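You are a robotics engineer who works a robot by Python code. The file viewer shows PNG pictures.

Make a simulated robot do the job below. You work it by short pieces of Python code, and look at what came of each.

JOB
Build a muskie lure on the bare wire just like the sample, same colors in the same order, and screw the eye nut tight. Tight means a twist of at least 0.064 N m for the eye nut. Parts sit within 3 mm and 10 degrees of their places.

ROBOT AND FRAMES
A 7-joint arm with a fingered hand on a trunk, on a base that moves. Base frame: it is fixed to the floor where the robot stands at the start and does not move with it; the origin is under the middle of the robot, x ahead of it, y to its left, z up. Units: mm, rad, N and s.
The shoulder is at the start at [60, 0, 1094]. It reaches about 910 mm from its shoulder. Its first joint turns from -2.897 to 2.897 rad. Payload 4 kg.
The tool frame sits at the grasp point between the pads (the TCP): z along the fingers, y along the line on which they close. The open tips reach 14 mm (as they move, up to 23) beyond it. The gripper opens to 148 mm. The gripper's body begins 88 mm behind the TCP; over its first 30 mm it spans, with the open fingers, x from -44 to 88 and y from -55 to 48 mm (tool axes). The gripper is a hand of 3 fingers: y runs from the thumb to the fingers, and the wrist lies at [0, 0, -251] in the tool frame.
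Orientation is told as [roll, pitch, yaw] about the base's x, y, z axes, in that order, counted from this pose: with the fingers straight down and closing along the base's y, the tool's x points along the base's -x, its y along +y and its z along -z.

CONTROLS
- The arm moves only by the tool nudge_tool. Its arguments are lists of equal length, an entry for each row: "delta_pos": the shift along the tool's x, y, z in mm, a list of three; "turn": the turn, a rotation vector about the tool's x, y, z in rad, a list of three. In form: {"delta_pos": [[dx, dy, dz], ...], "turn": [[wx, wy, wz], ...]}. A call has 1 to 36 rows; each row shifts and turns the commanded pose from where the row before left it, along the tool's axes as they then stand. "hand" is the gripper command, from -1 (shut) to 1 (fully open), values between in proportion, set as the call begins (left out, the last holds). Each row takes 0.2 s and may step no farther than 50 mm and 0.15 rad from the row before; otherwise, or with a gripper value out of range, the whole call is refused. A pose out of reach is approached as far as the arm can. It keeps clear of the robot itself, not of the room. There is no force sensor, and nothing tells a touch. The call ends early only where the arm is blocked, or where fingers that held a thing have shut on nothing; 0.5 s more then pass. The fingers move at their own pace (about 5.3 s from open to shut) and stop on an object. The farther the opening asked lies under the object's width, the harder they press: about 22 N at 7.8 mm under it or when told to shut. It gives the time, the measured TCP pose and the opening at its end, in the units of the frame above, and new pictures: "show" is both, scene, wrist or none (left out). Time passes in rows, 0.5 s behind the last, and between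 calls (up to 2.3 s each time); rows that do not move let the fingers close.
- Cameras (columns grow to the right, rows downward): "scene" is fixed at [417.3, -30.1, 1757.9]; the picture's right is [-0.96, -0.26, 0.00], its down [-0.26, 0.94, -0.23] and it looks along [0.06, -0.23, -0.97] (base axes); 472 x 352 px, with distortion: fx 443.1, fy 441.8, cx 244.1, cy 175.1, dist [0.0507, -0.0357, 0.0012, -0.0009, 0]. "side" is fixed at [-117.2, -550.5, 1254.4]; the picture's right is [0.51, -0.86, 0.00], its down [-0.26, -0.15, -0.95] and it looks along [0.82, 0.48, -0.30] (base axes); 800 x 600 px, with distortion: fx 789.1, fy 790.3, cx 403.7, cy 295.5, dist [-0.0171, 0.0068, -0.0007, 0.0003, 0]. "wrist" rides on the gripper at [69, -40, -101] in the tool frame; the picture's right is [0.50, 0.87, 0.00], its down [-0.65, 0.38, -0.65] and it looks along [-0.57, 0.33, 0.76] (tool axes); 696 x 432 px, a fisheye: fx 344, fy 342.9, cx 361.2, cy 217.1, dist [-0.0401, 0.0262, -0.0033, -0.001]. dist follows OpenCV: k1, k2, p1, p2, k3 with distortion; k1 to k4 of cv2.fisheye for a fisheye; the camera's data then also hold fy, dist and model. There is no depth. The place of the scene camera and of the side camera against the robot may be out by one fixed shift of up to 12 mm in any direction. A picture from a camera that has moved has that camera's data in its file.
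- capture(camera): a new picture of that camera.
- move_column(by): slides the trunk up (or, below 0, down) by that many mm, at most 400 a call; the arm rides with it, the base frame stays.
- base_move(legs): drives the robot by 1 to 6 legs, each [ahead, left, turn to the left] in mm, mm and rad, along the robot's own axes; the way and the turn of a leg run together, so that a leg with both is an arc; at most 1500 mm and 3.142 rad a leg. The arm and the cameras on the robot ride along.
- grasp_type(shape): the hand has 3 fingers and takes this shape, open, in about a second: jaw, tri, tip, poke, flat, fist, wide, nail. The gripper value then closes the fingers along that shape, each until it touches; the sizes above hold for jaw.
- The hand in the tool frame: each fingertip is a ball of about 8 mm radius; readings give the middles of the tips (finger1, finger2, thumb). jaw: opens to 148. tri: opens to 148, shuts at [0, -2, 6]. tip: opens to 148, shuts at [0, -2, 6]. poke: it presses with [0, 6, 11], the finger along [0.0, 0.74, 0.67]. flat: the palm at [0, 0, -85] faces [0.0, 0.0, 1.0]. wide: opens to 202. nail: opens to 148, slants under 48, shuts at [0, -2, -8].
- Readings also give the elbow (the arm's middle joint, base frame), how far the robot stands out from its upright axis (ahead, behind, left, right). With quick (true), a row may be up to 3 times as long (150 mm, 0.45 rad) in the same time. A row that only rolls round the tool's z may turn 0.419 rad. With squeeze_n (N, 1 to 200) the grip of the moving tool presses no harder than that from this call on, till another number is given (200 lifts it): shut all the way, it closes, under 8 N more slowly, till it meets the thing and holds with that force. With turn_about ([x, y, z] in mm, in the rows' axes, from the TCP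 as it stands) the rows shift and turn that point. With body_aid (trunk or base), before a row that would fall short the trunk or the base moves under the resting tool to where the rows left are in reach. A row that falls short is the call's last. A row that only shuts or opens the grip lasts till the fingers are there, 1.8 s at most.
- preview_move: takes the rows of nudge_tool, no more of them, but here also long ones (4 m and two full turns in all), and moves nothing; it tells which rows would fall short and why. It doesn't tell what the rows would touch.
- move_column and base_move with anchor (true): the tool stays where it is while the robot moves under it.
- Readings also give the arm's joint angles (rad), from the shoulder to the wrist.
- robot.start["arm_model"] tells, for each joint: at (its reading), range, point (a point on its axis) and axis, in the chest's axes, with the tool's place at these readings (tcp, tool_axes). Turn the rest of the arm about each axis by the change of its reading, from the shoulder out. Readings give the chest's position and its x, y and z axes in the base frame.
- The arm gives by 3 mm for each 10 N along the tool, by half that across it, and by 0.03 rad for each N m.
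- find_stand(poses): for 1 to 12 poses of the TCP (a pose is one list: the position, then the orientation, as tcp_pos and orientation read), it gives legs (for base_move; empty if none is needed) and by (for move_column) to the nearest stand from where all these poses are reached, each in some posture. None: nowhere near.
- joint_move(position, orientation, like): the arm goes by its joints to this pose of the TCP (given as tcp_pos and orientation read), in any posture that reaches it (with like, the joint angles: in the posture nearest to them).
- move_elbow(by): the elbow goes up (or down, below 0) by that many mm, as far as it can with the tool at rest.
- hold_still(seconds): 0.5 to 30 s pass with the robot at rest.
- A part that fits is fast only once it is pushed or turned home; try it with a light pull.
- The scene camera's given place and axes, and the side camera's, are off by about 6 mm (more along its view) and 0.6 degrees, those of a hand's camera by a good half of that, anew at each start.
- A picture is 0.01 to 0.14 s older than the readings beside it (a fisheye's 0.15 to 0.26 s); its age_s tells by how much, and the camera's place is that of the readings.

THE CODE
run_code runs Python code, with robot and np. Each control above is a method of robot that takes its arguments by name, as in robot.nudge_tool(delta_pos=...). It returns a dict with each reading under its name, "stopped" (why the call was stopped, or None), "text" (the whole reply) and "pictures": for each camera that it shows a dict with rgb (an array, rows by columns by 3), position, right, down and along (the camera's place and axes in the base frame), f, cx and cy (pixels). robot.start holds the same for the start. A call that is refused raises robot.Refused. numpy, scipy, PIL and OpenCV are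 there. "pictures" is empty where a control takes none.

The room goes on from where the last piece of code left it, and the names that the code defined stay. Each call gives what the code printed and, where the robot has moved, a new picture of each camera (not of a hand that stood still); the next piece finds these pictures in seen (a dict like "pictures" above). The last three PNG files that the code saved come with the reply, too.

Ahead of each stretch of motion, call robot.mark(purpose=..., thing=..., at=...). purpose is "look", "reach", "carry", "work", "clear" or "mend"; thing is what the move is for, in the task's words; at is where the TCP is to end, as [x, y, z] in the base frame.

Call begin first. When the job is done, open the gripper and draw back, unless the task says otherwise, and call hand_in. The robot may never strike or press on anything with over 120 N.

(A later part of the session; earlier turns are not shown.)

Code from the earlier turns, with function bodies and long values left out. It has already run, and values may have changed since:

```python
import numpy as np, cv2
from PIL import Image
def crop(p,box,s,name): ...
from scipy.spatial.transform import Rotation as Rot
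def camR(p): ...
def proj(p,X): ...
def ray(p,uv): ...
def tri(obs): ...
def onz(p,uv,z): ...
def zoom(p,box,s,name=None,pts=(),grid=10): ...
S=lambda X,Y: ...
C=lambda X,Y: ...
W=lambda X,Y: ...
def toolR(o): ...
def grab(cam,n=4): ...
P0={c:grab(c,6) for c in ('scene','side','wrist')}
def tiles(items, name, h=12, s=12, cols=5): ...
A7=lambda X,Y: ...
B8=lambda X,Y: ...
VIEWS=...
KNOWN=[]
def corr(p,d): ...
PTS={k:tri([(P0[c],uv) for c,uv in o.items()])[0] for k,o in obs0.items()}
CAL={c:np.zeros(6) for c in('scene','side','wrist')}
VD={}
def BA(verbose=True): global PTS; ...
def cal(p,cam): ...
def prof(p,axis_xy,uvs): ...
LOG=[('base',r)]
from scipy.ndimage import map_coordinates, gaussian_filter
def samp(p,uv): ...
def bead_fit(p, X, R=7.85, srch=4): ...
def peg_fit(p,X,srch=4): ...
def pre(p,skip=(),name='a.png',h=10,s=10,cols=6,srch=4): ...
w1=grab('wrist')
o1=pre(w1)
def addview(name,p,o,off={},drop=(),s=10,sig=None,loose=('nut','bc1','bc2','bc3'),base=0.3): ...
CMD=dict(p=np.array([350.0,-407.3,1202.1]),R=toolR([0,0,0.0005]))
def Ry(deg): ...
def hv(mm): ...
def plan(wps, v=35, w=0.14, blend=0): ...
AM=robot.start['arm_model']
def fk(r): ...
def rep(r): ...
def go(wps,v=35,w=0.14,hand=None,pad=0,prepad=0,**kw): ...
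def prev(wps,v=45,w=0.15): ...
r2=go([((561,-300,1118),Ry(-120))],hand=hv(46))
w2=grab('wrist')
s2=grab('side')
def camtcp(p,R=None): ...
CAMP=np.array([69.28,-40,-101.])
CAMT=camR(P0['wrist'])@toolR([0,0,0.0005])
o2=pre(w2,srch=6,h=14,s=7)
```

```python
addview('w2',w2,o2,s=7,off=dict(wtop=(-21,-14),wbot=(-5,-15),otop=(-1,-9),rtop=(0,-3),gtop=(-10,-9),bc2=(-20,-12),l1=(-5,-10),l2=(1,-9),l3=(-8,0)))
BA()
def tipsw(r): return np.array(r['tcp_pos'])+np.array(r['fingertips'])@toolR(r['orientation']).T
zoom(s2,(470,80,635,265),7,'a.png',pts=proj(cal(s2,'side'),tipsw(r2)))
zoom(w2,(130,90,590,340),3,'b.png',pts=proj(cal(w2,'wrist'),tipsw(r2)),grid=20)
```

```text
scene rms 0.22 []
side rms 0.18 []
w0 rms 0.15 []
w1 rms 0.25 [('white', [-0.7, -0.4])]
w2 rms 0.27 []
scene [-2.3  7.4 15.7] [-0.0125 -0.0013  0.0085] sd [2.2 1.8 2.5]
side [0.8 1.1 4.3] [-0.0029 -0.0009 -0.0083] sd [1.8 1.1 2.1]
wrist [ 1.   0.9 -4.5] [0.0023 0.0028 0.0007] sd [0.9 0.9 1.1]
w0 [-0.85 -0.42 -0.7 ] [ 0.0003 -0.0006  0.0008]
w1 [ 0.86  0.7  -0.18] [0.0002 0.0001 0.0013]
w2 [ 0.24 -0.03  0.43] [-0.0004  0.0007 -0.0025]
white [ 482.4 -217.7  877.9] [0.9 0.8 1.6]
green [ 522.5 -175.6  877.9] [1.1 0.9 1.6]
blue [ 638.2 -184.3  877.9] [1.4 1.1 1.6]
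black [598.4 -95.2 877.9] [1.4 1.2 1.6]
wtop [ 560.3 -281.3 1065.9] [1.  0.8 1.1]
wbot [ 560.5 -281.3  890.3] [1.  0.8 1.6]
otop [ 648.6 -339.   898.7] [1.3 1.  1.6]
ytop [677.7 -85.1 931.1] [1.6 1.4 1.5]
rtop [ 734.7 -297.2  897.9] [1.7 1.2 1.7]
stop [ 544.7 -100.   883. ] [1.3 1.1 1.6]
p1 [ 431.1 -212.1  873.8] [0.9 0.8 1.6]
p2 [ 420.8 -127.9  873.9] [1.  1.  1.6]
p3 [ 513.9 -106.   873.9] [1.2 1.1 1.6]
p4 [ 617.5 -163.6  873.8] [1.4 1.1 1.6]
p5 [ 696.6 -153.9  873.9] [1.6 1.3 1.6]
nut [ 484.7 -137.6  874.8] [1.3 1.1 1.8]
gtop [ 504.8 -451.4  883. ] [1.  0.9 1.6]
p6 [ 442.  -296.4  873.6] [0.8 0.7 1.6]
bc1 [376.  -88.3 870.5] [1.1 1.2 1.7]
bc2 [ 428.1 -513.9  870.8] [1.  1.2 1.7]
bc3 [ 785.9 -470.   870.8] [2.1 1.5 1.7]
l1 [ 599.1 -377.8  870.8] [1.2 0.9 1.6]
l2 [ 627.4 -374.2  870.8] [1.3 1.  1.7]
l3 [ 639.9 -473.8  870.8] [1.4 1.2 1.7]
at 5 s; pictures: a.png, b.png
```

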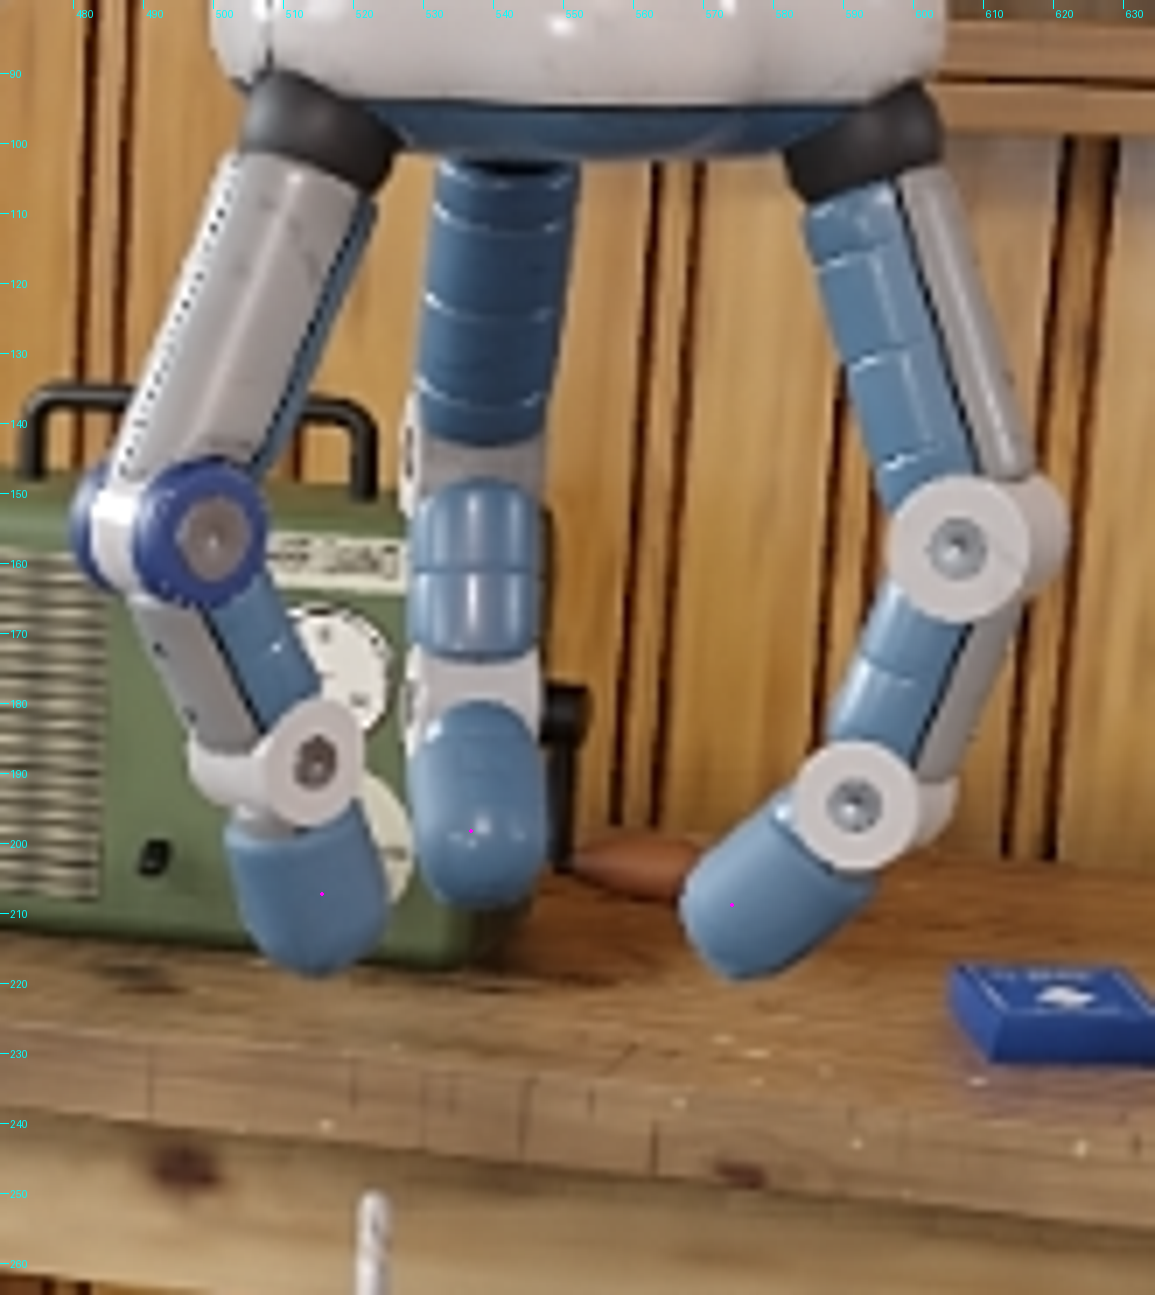

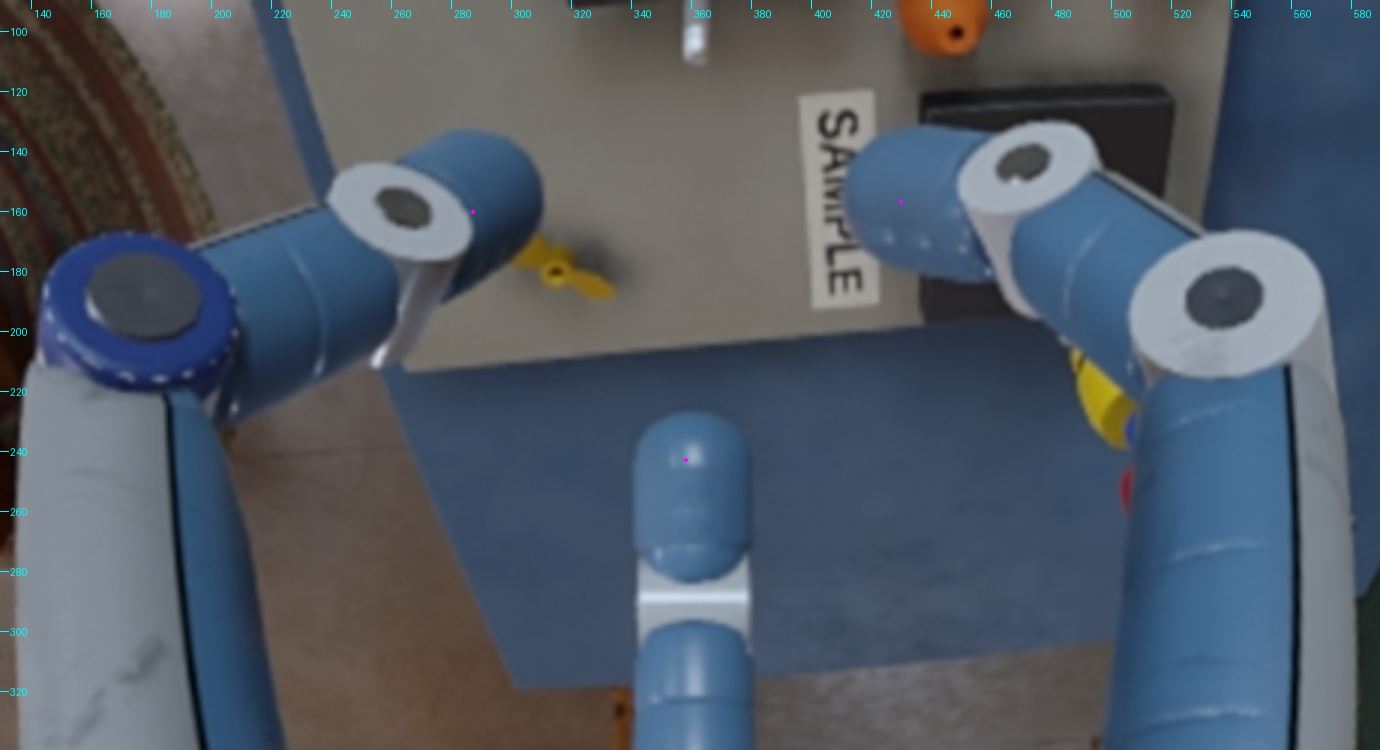

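```python
r3=go([((648.6,-339,1095),Ry(-162)),((648.6,-339,935),None)])
w3=grab('wrist'); s3=grab('side'); c3=grab('scene'); print(camtcp(w3)[0])
o3=pre(w3,srch=6,h=20,s=6,cols=5)
zoom(s3,(520,290,690,440),7,'b.png',pts=proj(cal(s3,'side'),tipsw(r3)))
```

```text
t 8.0 stopped None | cmd [ 648.6 -339.   935. ] tcp [650.0, -341.6, 934.9] [0.001, 0.0, -2.828] fk [ 648.6 -340.9  935.3]
  open 45.3 [[27.5, 15.4, 5.5], [-27.0, 14.8, 6.7], [-0.5, -30.9, 5.0]] q [-0.237, 0.939, -0.949, 1.384, 0.775, 1.21, 0.473] elbow [409.8, -138.2, 1273.1] chest [66.8, -176.1, 1093.7]
[ 648.18330215 -341.54043517  934.34694481]
at 8 s; pictures: scene, wrist, side, a.png, b.png
```

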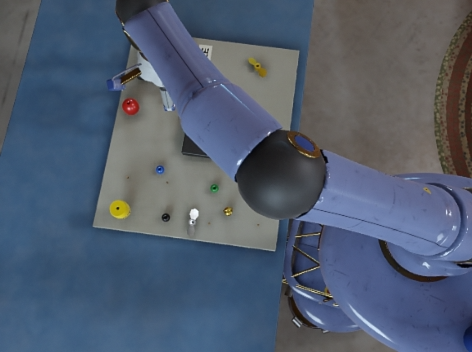

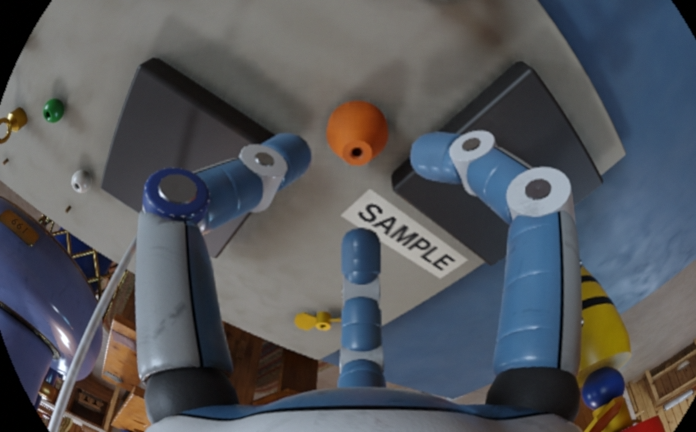

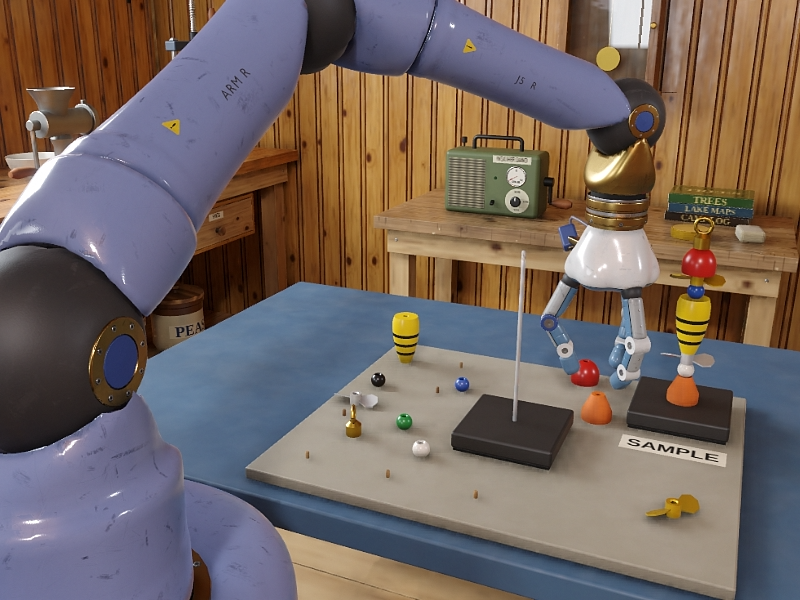

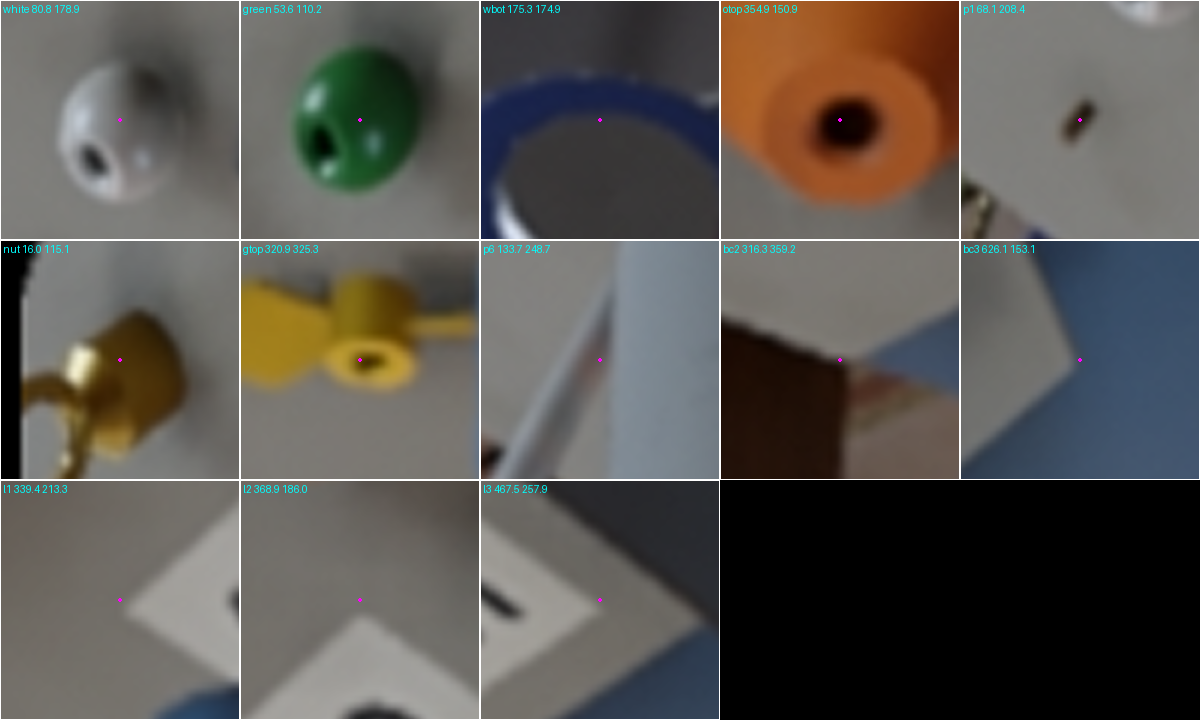

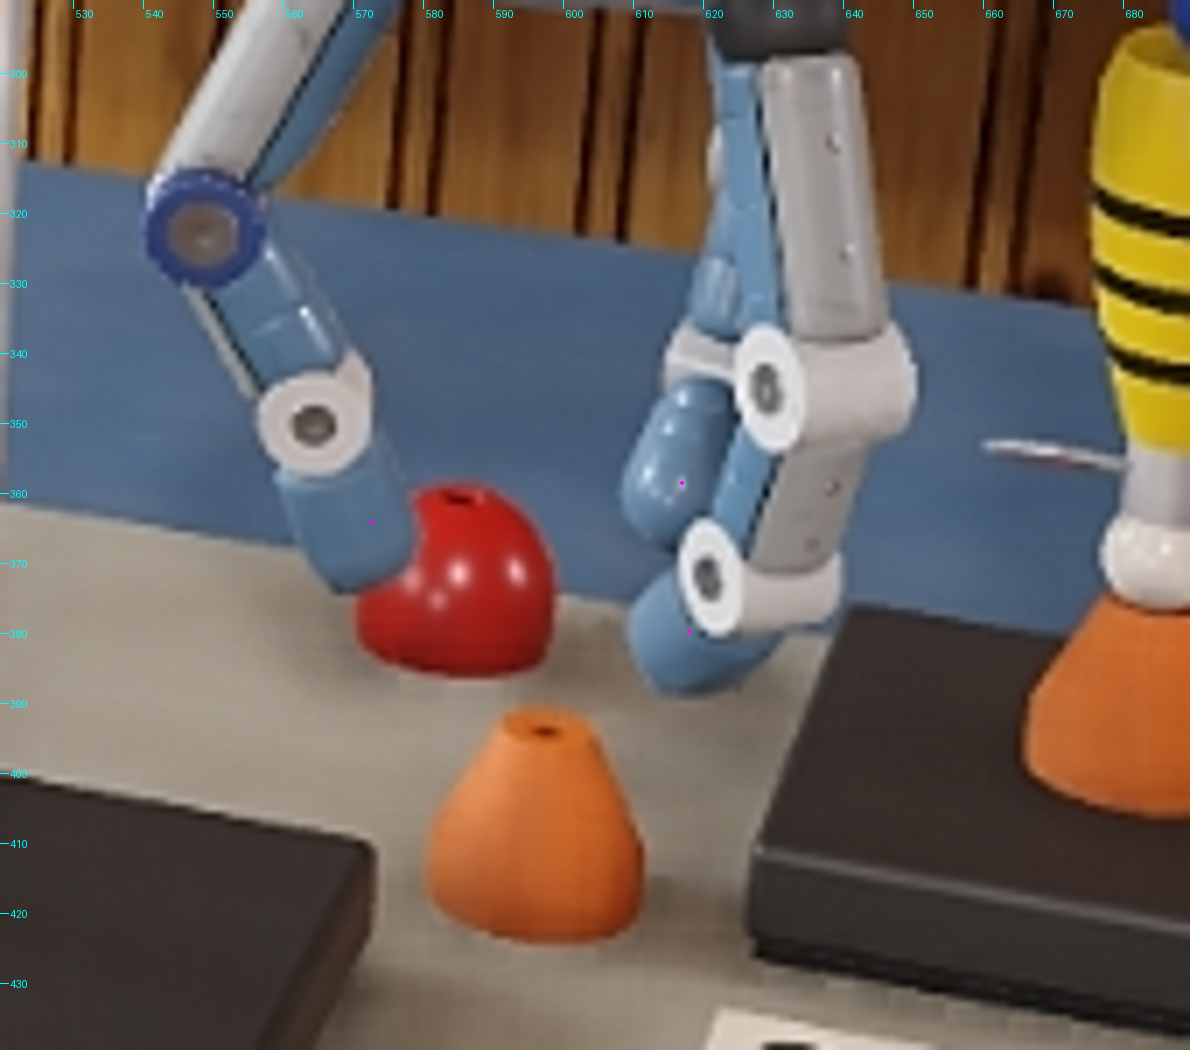

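```python
CH=np.array([67.3,-177.0,1093.8])
def fk0(r,ch=None):
    q=np.array(r['joint angles'])-AM['at']; p=np.array(AM['tcp'],float); R=np.array(AM['tool_axes']).T
    for i in range(6,-1,-1):
        a=np.array(AM['axis'][i]); M=Rot.from_rotvec(a/np.linalg.norm(a)*q[i]).as_matrix(); c=np.array(AM['point'][i]); p=c+M@(p-c); R=M@R
    u,s,vt=np.linalg.svd(R)
    return (CH if ch is None else ch)+p,u@vt
c30,s30=np.cos(np.pi/6),.5; ca,sa=0.7559,0.6547
CAMT=np.array([[s30,c30,0],[-c30*ca,s30*ca,-sa],[-c30*sa,s30*sa,ca]]); u,s,vt=np.linalg.svd(CAMT); CAMT=u@vt
def setpose(p,T,R):
    q=dict(p); q['position']=T+R@CAMP; q['right'],q['down'],q['along']=CAMT@R.T; q['T']=np.array(T); q['R']=R; return q
def posed(p,r,ch=None):
    T,R=fk0(r,ch); T=.6*T+.2*np.array(r['tcp_pos'])+.2*camtcp(p)[0]; return setpose(p,T,R)
SIG=np.array([.6,.6,.6,.0015,.0015,.0015])
addview('w3',w3,o3,s=6,off=dict(white=(3,11),otop=(11,10),gtop=(10,4),bc3=(-3,6),l1=(4,11),l2=(2,12),l3=(5,10)),drop=('p6',),loose=('white','bc3'),base=.35)
for v,rr,ch in (('w0',robot.start,np.array([0,0,1093.8])),('w1',LOG[0][1],None),('w2',r2,None),('w3',r3,None)):
    VIEWS[v]['p']=posed(VIEWS[v]['p'],rr,ch); VIEWS[v]['sig']=SIG
    print(v,VIEWS[v]['p']['T'].round(1),VIEWS[v]['p']['R'][:,2].round(4),np.degrees(np.arctan2(-VIEWS[v]['p']['R'][0,1],VIEWS[v]['p']['R'][1,1])))
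VIEWS['tool']=dict(cam='wrist',p=setpose(w3,np.zeros(3),np.eye(3)),obs={},sig=np.array([.01,.01,.01,1e-5,1e-5,1e-5]))
rr=30.8
KNOWN+= [('tool',np.array([0,-rr,6]),np.array([288,155.5]),np.array([1,3.])),('tool',np.array([rr*c30,rr/2,6]),np.array([433,154.5]),np.array([1,3.])),('tool',np.array([-rr*c30,rr/2,6]),np.array([360.3,245]),np.array([1,3.]))]
BA(2)
```

```text
w0 [ 281.8 -230.6 1202.1] [ 3.e-04  1.e-03 -1.e+00] -0.06058392240929839
w1 [ 349.6 -407.6 1202.2] [ 3.e-04  1.e-03 -1.e+00] -0.06058392240929839
w2 [ 559.9 -298.9 1117.7] [-0.0031 -0.0013 -1.    ] -119.91707648515658
w3 [ 649.1 -341.8  935.1] [-4.0e-04 -1.7e-03 -1.0e+00] -162.06585282281281
scene rms 0.21 []
side rms 0.20 []
w0 rms 0.16 []
w1 rms 0.25 [('white', [-0.7, -0.5])]
w2 rms 0.25 []
w3 rms 0.24 []
known side [-0.  -0.8]
known side [-0.2  0.5]
known side [-1.  -1.3]
known scene [ 0.7 -0.1]
known scene [1.4 0. ]
known tool [1.7 2.9]
known tool [-1.9  3.6]
known tool [0.4 0.1]
scene [-2.7  6.9 18.3] [-0.012  -0.0005  0.0117] sd [2.  1.8 1.7]
side [-0.8  0.6  6. ] [-0.0038  0.0024 -0.0073] sd [1.5 1.  1.3]
wrist [ 0.2  1.7 -3. ] [0.005  0.0001 0.002 ] sd [0.4 0.6 0.8]
w0 [-0.46 -0.23 -0.42] [ 0.0002 -0.0007  0.0005]
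w1 [ 0.44  0.12 -0.23] [0.0005 0.0008 0.0013]
w2 [-0.11 -0.08  0.16] [-0.0003 -0.0001 -0.002 ]
w3 [-0.06 -0.22 -0.31] [ 0.0005 -0.0002  0.0003]
tool [0. 0. 0.] [-0.  0. -0.]
white [ 482.3 -218.7  878.4] [0.6 0.5 0.9]
green [ 522.5 -176.7  878.3] [0.6 0.6 0.9]
blue [ 637.7 -185.9  878.3] [0.8 0.7 1. ]
black [598.3 -97.  878.3] [0.8 0.8 0.9]
wtop [ 559.8 -282.2 1065.8] [0.5 0.5 0.8]
wbot [ 560.  -282.3  890.7] [0.5 0.5 1. ]
otop [ 647.9 -340.2  898.7] [0.6 0.6 1. ]
ytop [677.5 -87.1 931.2] [1.  0.9 1. ]
rtop [ 733.6 -298.6  898.1] [0.8 0.8 1.1]
stop [ 544.8 -101.5  883.4] [0.8 0.7 1. ]
p1 [ 431.3 -212.7  874.2] [0.6 0.5 0.9]
p2 [ 421.3 -128.8  874.3] [0.7 0.6 0.9]
p3 [ 514.1 -107.3  874.3] [0.8 0.7 0.9]
p4 [ 617.1 -165.2  874.3] [0.8 0.7 1. ]
p5 [ 696.  -155.9  874.3] [0.9 0.9 1. ]
nut [ 484.9 -138.8  875.2] [1.  0.8 1.3]
gtop [ 504.1 -451.7  883.4] [0.6 0.5 0.9]
p6 [ 441.8 -297.   874.1] [0.5 0.4 0.9]
bc1 [376.7 -89.1 871. ] [0.9 0.9 1. ]
bc2 [ 427.3 -513.9  871.3] [0.8 0.8 1.1]
bc3 [ 783.7 -471.   871.2] [1.1 1.  1. ]
l1 [ 598.  -378.6  871.3] [0.5 0.5 1. ]
l2 [ 626.1 -375.   871.3] [0.6 0.6 1. ]
l3 [ 638.5 -474.5  871.4] [0.7 0.7 1. ]
at 8 s; pictures: none, as the robot has not moved
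```

```python
ZB=871.2
r4=go([((647.4,-337.4,887.5),None)],v=20)
w4=posed(grab('wrist'),r4); s4=grab('side'); print(w4['T'])
o4=pre(w4,srch=6,h=20,s=6,cols=5)
def tipsp(w,r): return w['T']+np.array(r['fingertips'])@w['R'].T
zoom(s4,(530,340,670,450),8,'b.png',pts=proj(cal(s4,'side'),tipsp(w4,r4)))
```

```text
t 9.3 stopped None | cmd [ 647.4 -337.4  887.5] tcp [648.9, -337.9, 888.6] [0.001, 0.0, -2.828] fk [ 648.3 -336.1  889.2]
  open 45.3 [[27.5, 15.4, 5.5], [-27.0, 14.8, 6.7], [-0.5, -30.9, 5.0]] q [-0.229, 0.991, -0.895, 1.426, 0.813, 1.115, 0.45] elbow [420.8, -138.7, 1259.1] chest [66.8, -176.0, 1093.7]
[ 648.71552946 -337.55502468  888.83987722]
at 9 s; pictures: scene, wrist, side, a.png, b.png
```

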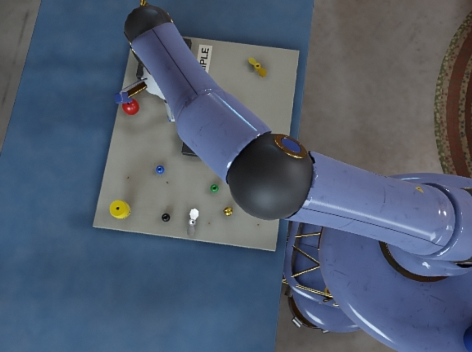

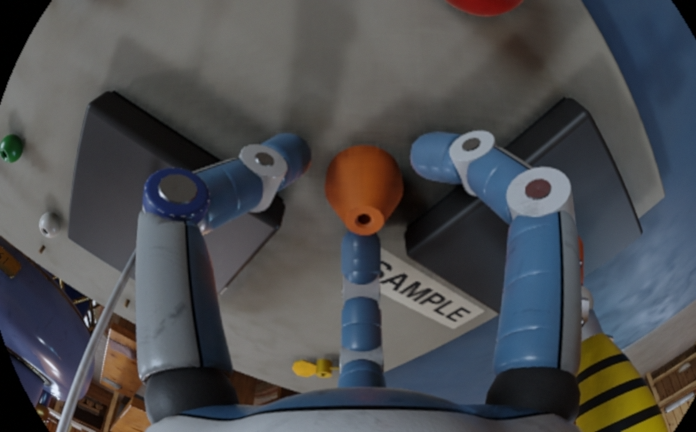

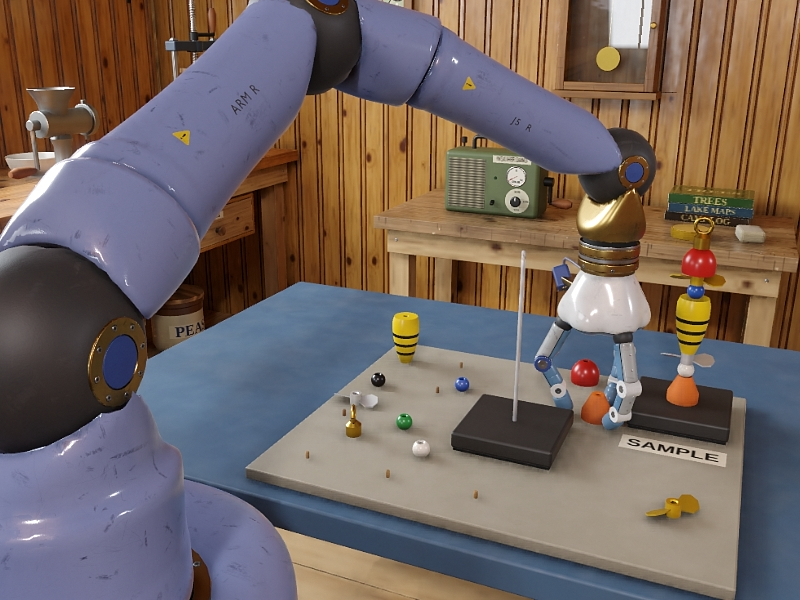

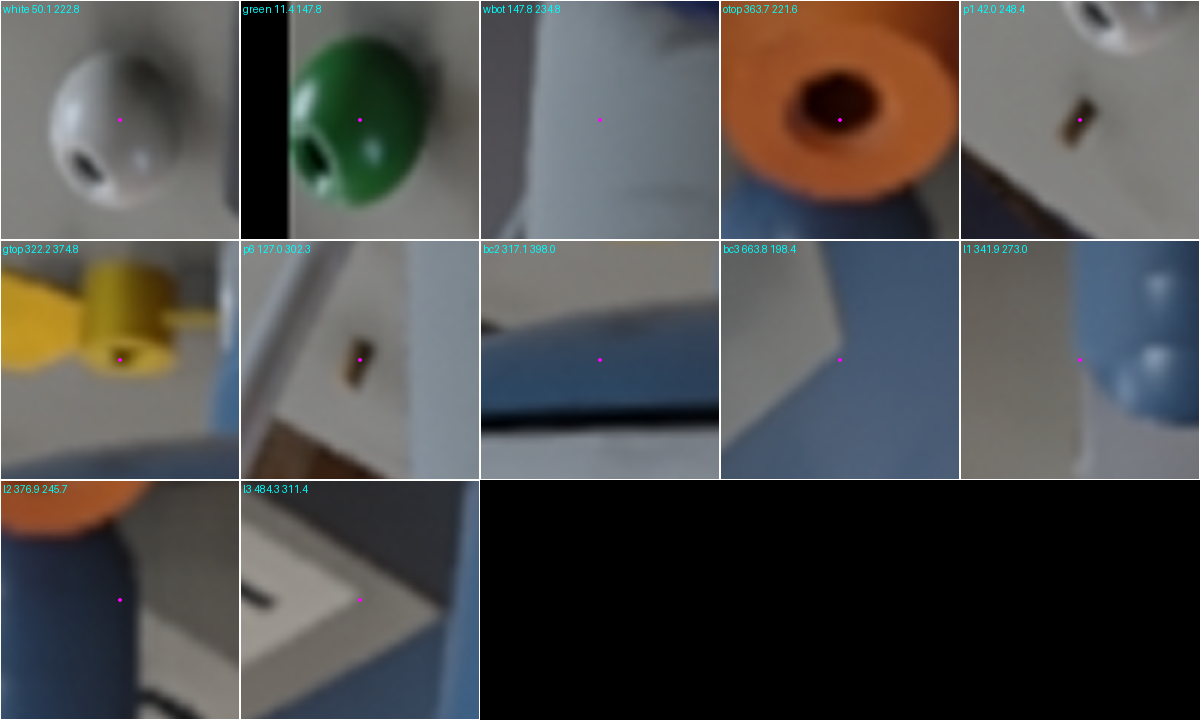

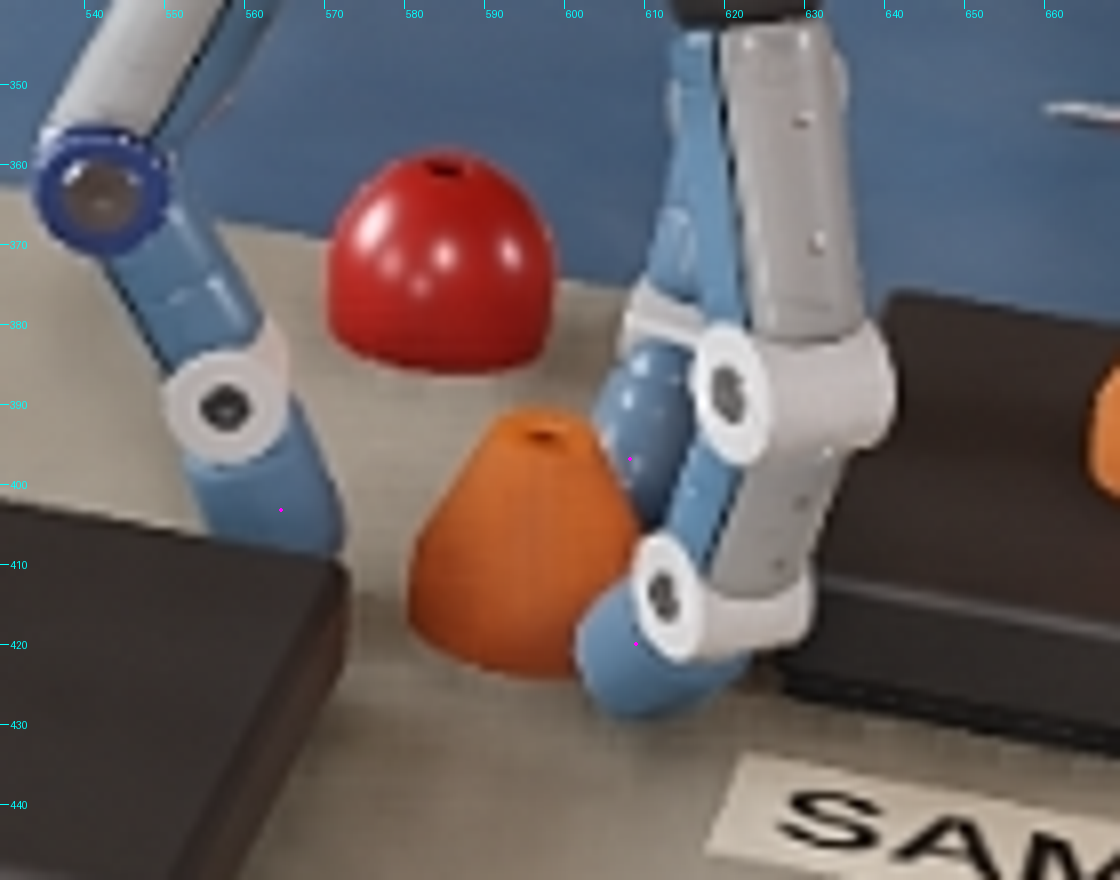

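```python
addview('w4',w4,o4,s=6,off=dict(white=(-2,9),otop=(1,-12),gtop=(6,-4),bc3=(4,-15),l3=(4,-4),p6=(-1,2),p1=(-2,2)),drop=('green',),loose=('white','bc3'),base=.35,sig=SIG*np.array([2,2,2,1.3,1.3,1.3]))
VIEWS['w3']['sig']=VIEWS['w2']['sig']=SIG*np.array([1.5,1.5,1.5,1.3,1.3,1.3])
BA(False)
def vpose(v):
    q=corr(VIEWS[v]['p'],VD[v]); return camtcp(q)
for v in ('w2','w3','w4'):
    T,R=vpose(v); print(v,T.round(2),VIEWS[v]['p']['T'].round(2),R[:,2].round(4),'cone rel',(PTS['otop']-T).round(2))
print(PTS['otop'],PTS['l1'],PTS['wtop'],CAL['wrist'])
```

```text
w2 [ 559.87 -298.74 1117.45] [ 559.95 -298.86 1117.75] [-0.005  -0.0016 -1.    ] cone rel [  88.15  -41.2  -218.99]
w3 [ 649.5  -341.05  935.14] [ 649.08 -341.75  935.13] [-2.e-04 -9.e-04 -1.e+00] cone rel [ -1.48   1.1  -36.67]
w4 [ 648.37 -337.73  888.85] [ 648.72 -337.56  888.84] [ 0.0018 -0.0018 -1.    ] cone rel [-0.35 -2.22  9.61]
[ 648.01958334 -339.94429892  898.46108674] [ 598.13468088 -378.38918883  871.11305981] [ 559.87467984 -282.10316213 1065.69354016] [ 2.03646071e-01  1.77347387e+00 -2.93848958e+00  5.24424440e-03
  4.01595667e-04  2.50854168e-03]
at 9 s; pictures: none, as the robot has not moved
```

```python
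r5=go([(CMD['p']+[-0.4,-2.2,-1.3],None)])
w5=posed(grab('wrist'),r5); print(w5['T'])
def grip(hand=-1,n=10,rows=1):
    r=robot.nudge_tool(delta_pos=[[0,0,0]]*rows,turn=[[0,0,0]]*rows,hand=hand,squeeze_n=n); r['cmd']=(CMD['p'].copy(),CMD['R'].copy()); LOG.append(('grip',r)); rep(r); return r
r6=grip(-1,10)
w6=posed(grab('wrist'),r6); print(w6['T'])
def axispts(zs=(-20,-10,0,10,20)): return proj(cal(setpose(w3,np.zeros(3),np.eye(3)),'wrist'),[[0,0,z] for z in zs])
def sbs(ims,name):
    im=Image.new('RGB',(sum(i.width for i in ims),max(i.height for i in ims))); x=0
    for i in ims: im.paste(i,(x,0)); x+=i.width
    im.save(name)
sbs([zoom(w,(300,125,420,265),6,pts=axispts()) for w in (w5,w6)],'a.png')
```

```text
t 9.8 stopped None | cmd [ 647.  -339.6  886.2] tcp [648.3, -339.9, 886.8] [0.001, 0.0, -2.828] fk [ 647.8 -339.2  888. ]
  open 45.2 [[27.5, 15.4, 5.5], [-27.0, 14.8, 6.7], [-0.5, -30.9, 5.0]] q [-0.223, 0.993, -0.894, 1.426, 0.815, 1.112, 0.445] elbow [420.0, -137.9, 1258.3] chest [66.8, -176.1, 1093.7]
[ 648.1156395  -340.05700656  887.64388024]
t 11.4 stopped None | cmd [ 647.  -339.6  886.2] tcp [648.3, -339.7, 886.5] [0.001, 0.0, -2.828] fk [ 647.8 -339.1  887.9]
  open 27.5 [[17.3, 10.5, 5.2], [-19.7, 10.7, 5.3], [0.3, -18.9, 4.7]] q [-0.223, 0.993, -0.894, 1.426, 0.815, 1.112, 0.445] elbow [420.0, -137.9, 1258.3] chest [66.8, -176.0, 1093.6]
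[ 648.11248963 -339.98446369  887.50992943]
at 11 s; pictures: scene, wrist, side, a.png
```

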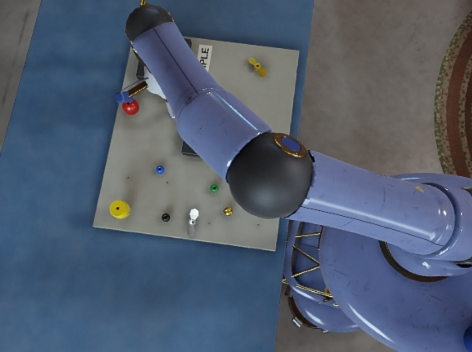

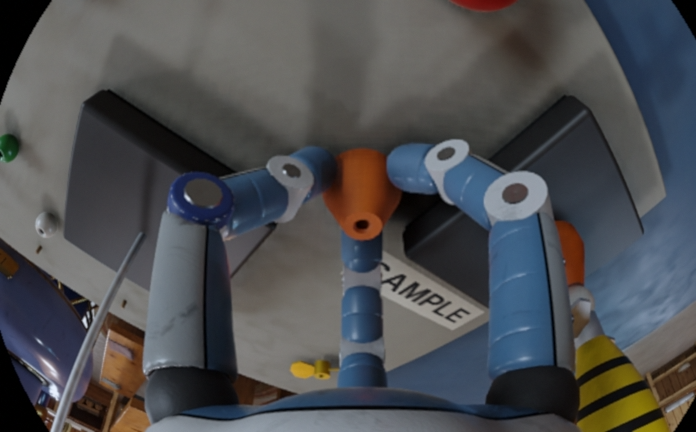

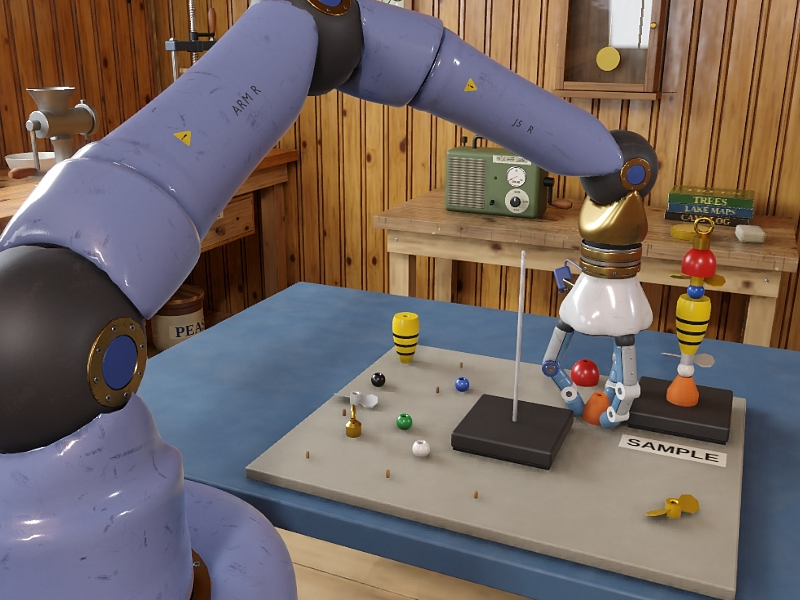

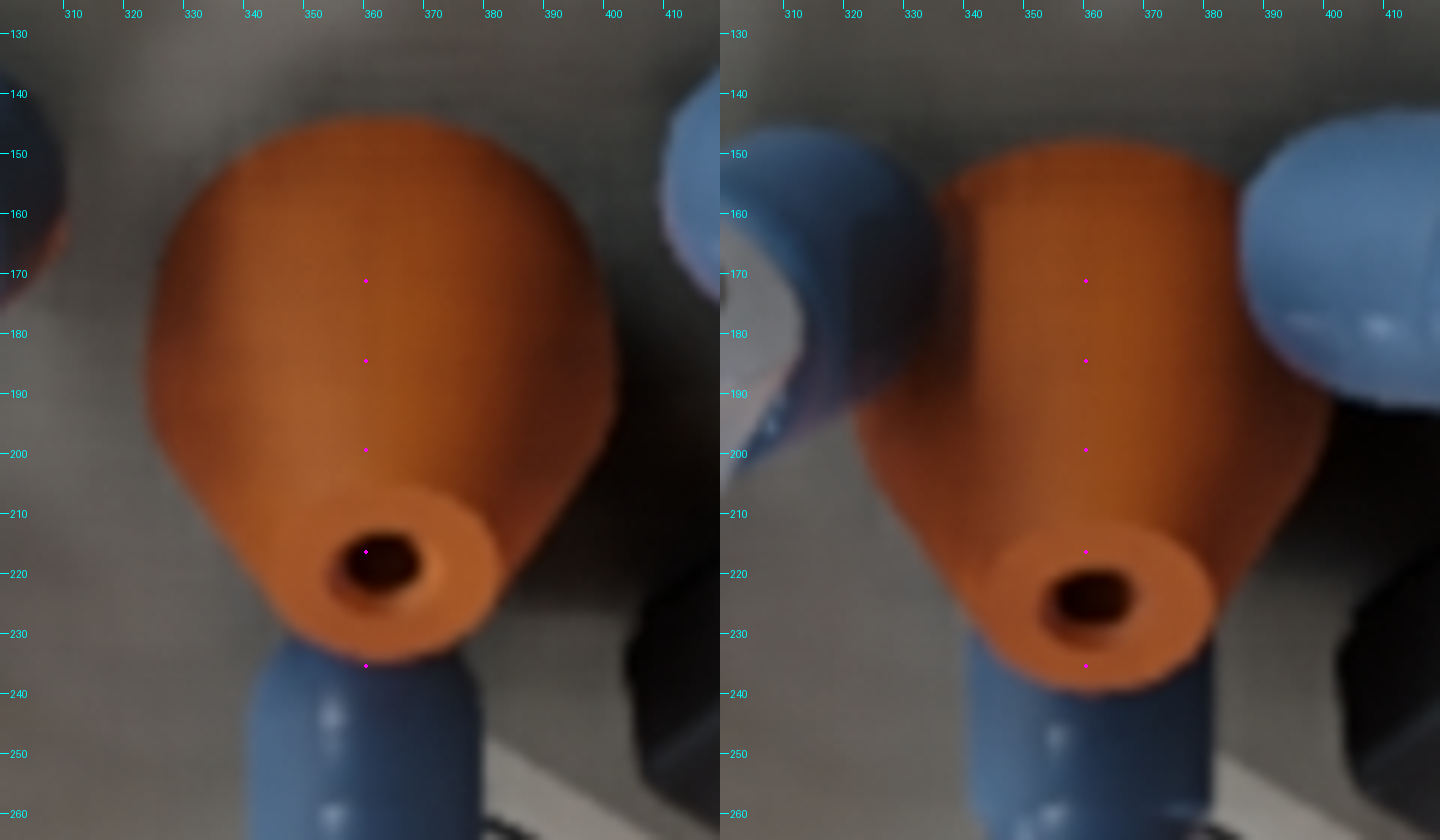

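```python
robot.mark(purpose='carry',thing='orange cone',at=[560,-282,1030])
p=CMD['p']
r7=go([(p+[0,0,16],None),((642,-335,1085),None),((625,-323,1106),Ry(-153)),((568,-287,1104),Ry(-124)),((559.9,-282.3,1091),Ry(-120))],v=[10,40,30,25,12],pad=1)
w7=posed(grab('wrist'),r7); s7=grab('side'); c7=grab('scene'); print(w7['T'],w7['R'][:,2])
wl=lambda zs:[[PTS['wtop'][0],PTS['wtop'][1],z] for z in zs]
sbs([zoom(w7,(300,65,420,265),6,pts=list(axispts())+list(proj(cal(w7,'wrist'),wl([1000,1020,1040])))),zoom(s7,(485,195,565,295),10)],'a.png')
```

```text
t 14.7 stopped None | cmd [ 559.9 -282.3 1091. ] tcp [560.4, -282.4, 1093.9] [0.003, 0.0, -2.094] fk [ 558.5 -281.7 1094.3]
  open 27.5 [[17.3, 10.5, 5.2], [-19.7, 10.7, 5.3], [0.3, -18.9, 4.7]] q [-0.524, 0.424, -1.016, 1.616, 0.37, 1.309, -0.026] elbow [278.3, -125.0, 1394.1] chest [66.7, -176.3, 1096.2]
[ 559.13591256 -282.42561873 1092.06995799] [ 8.11525003e-04 -9.33044770e-04 -9.99999235e-01]
at 15 s; pictures: scene, wrist, side, a.png
```

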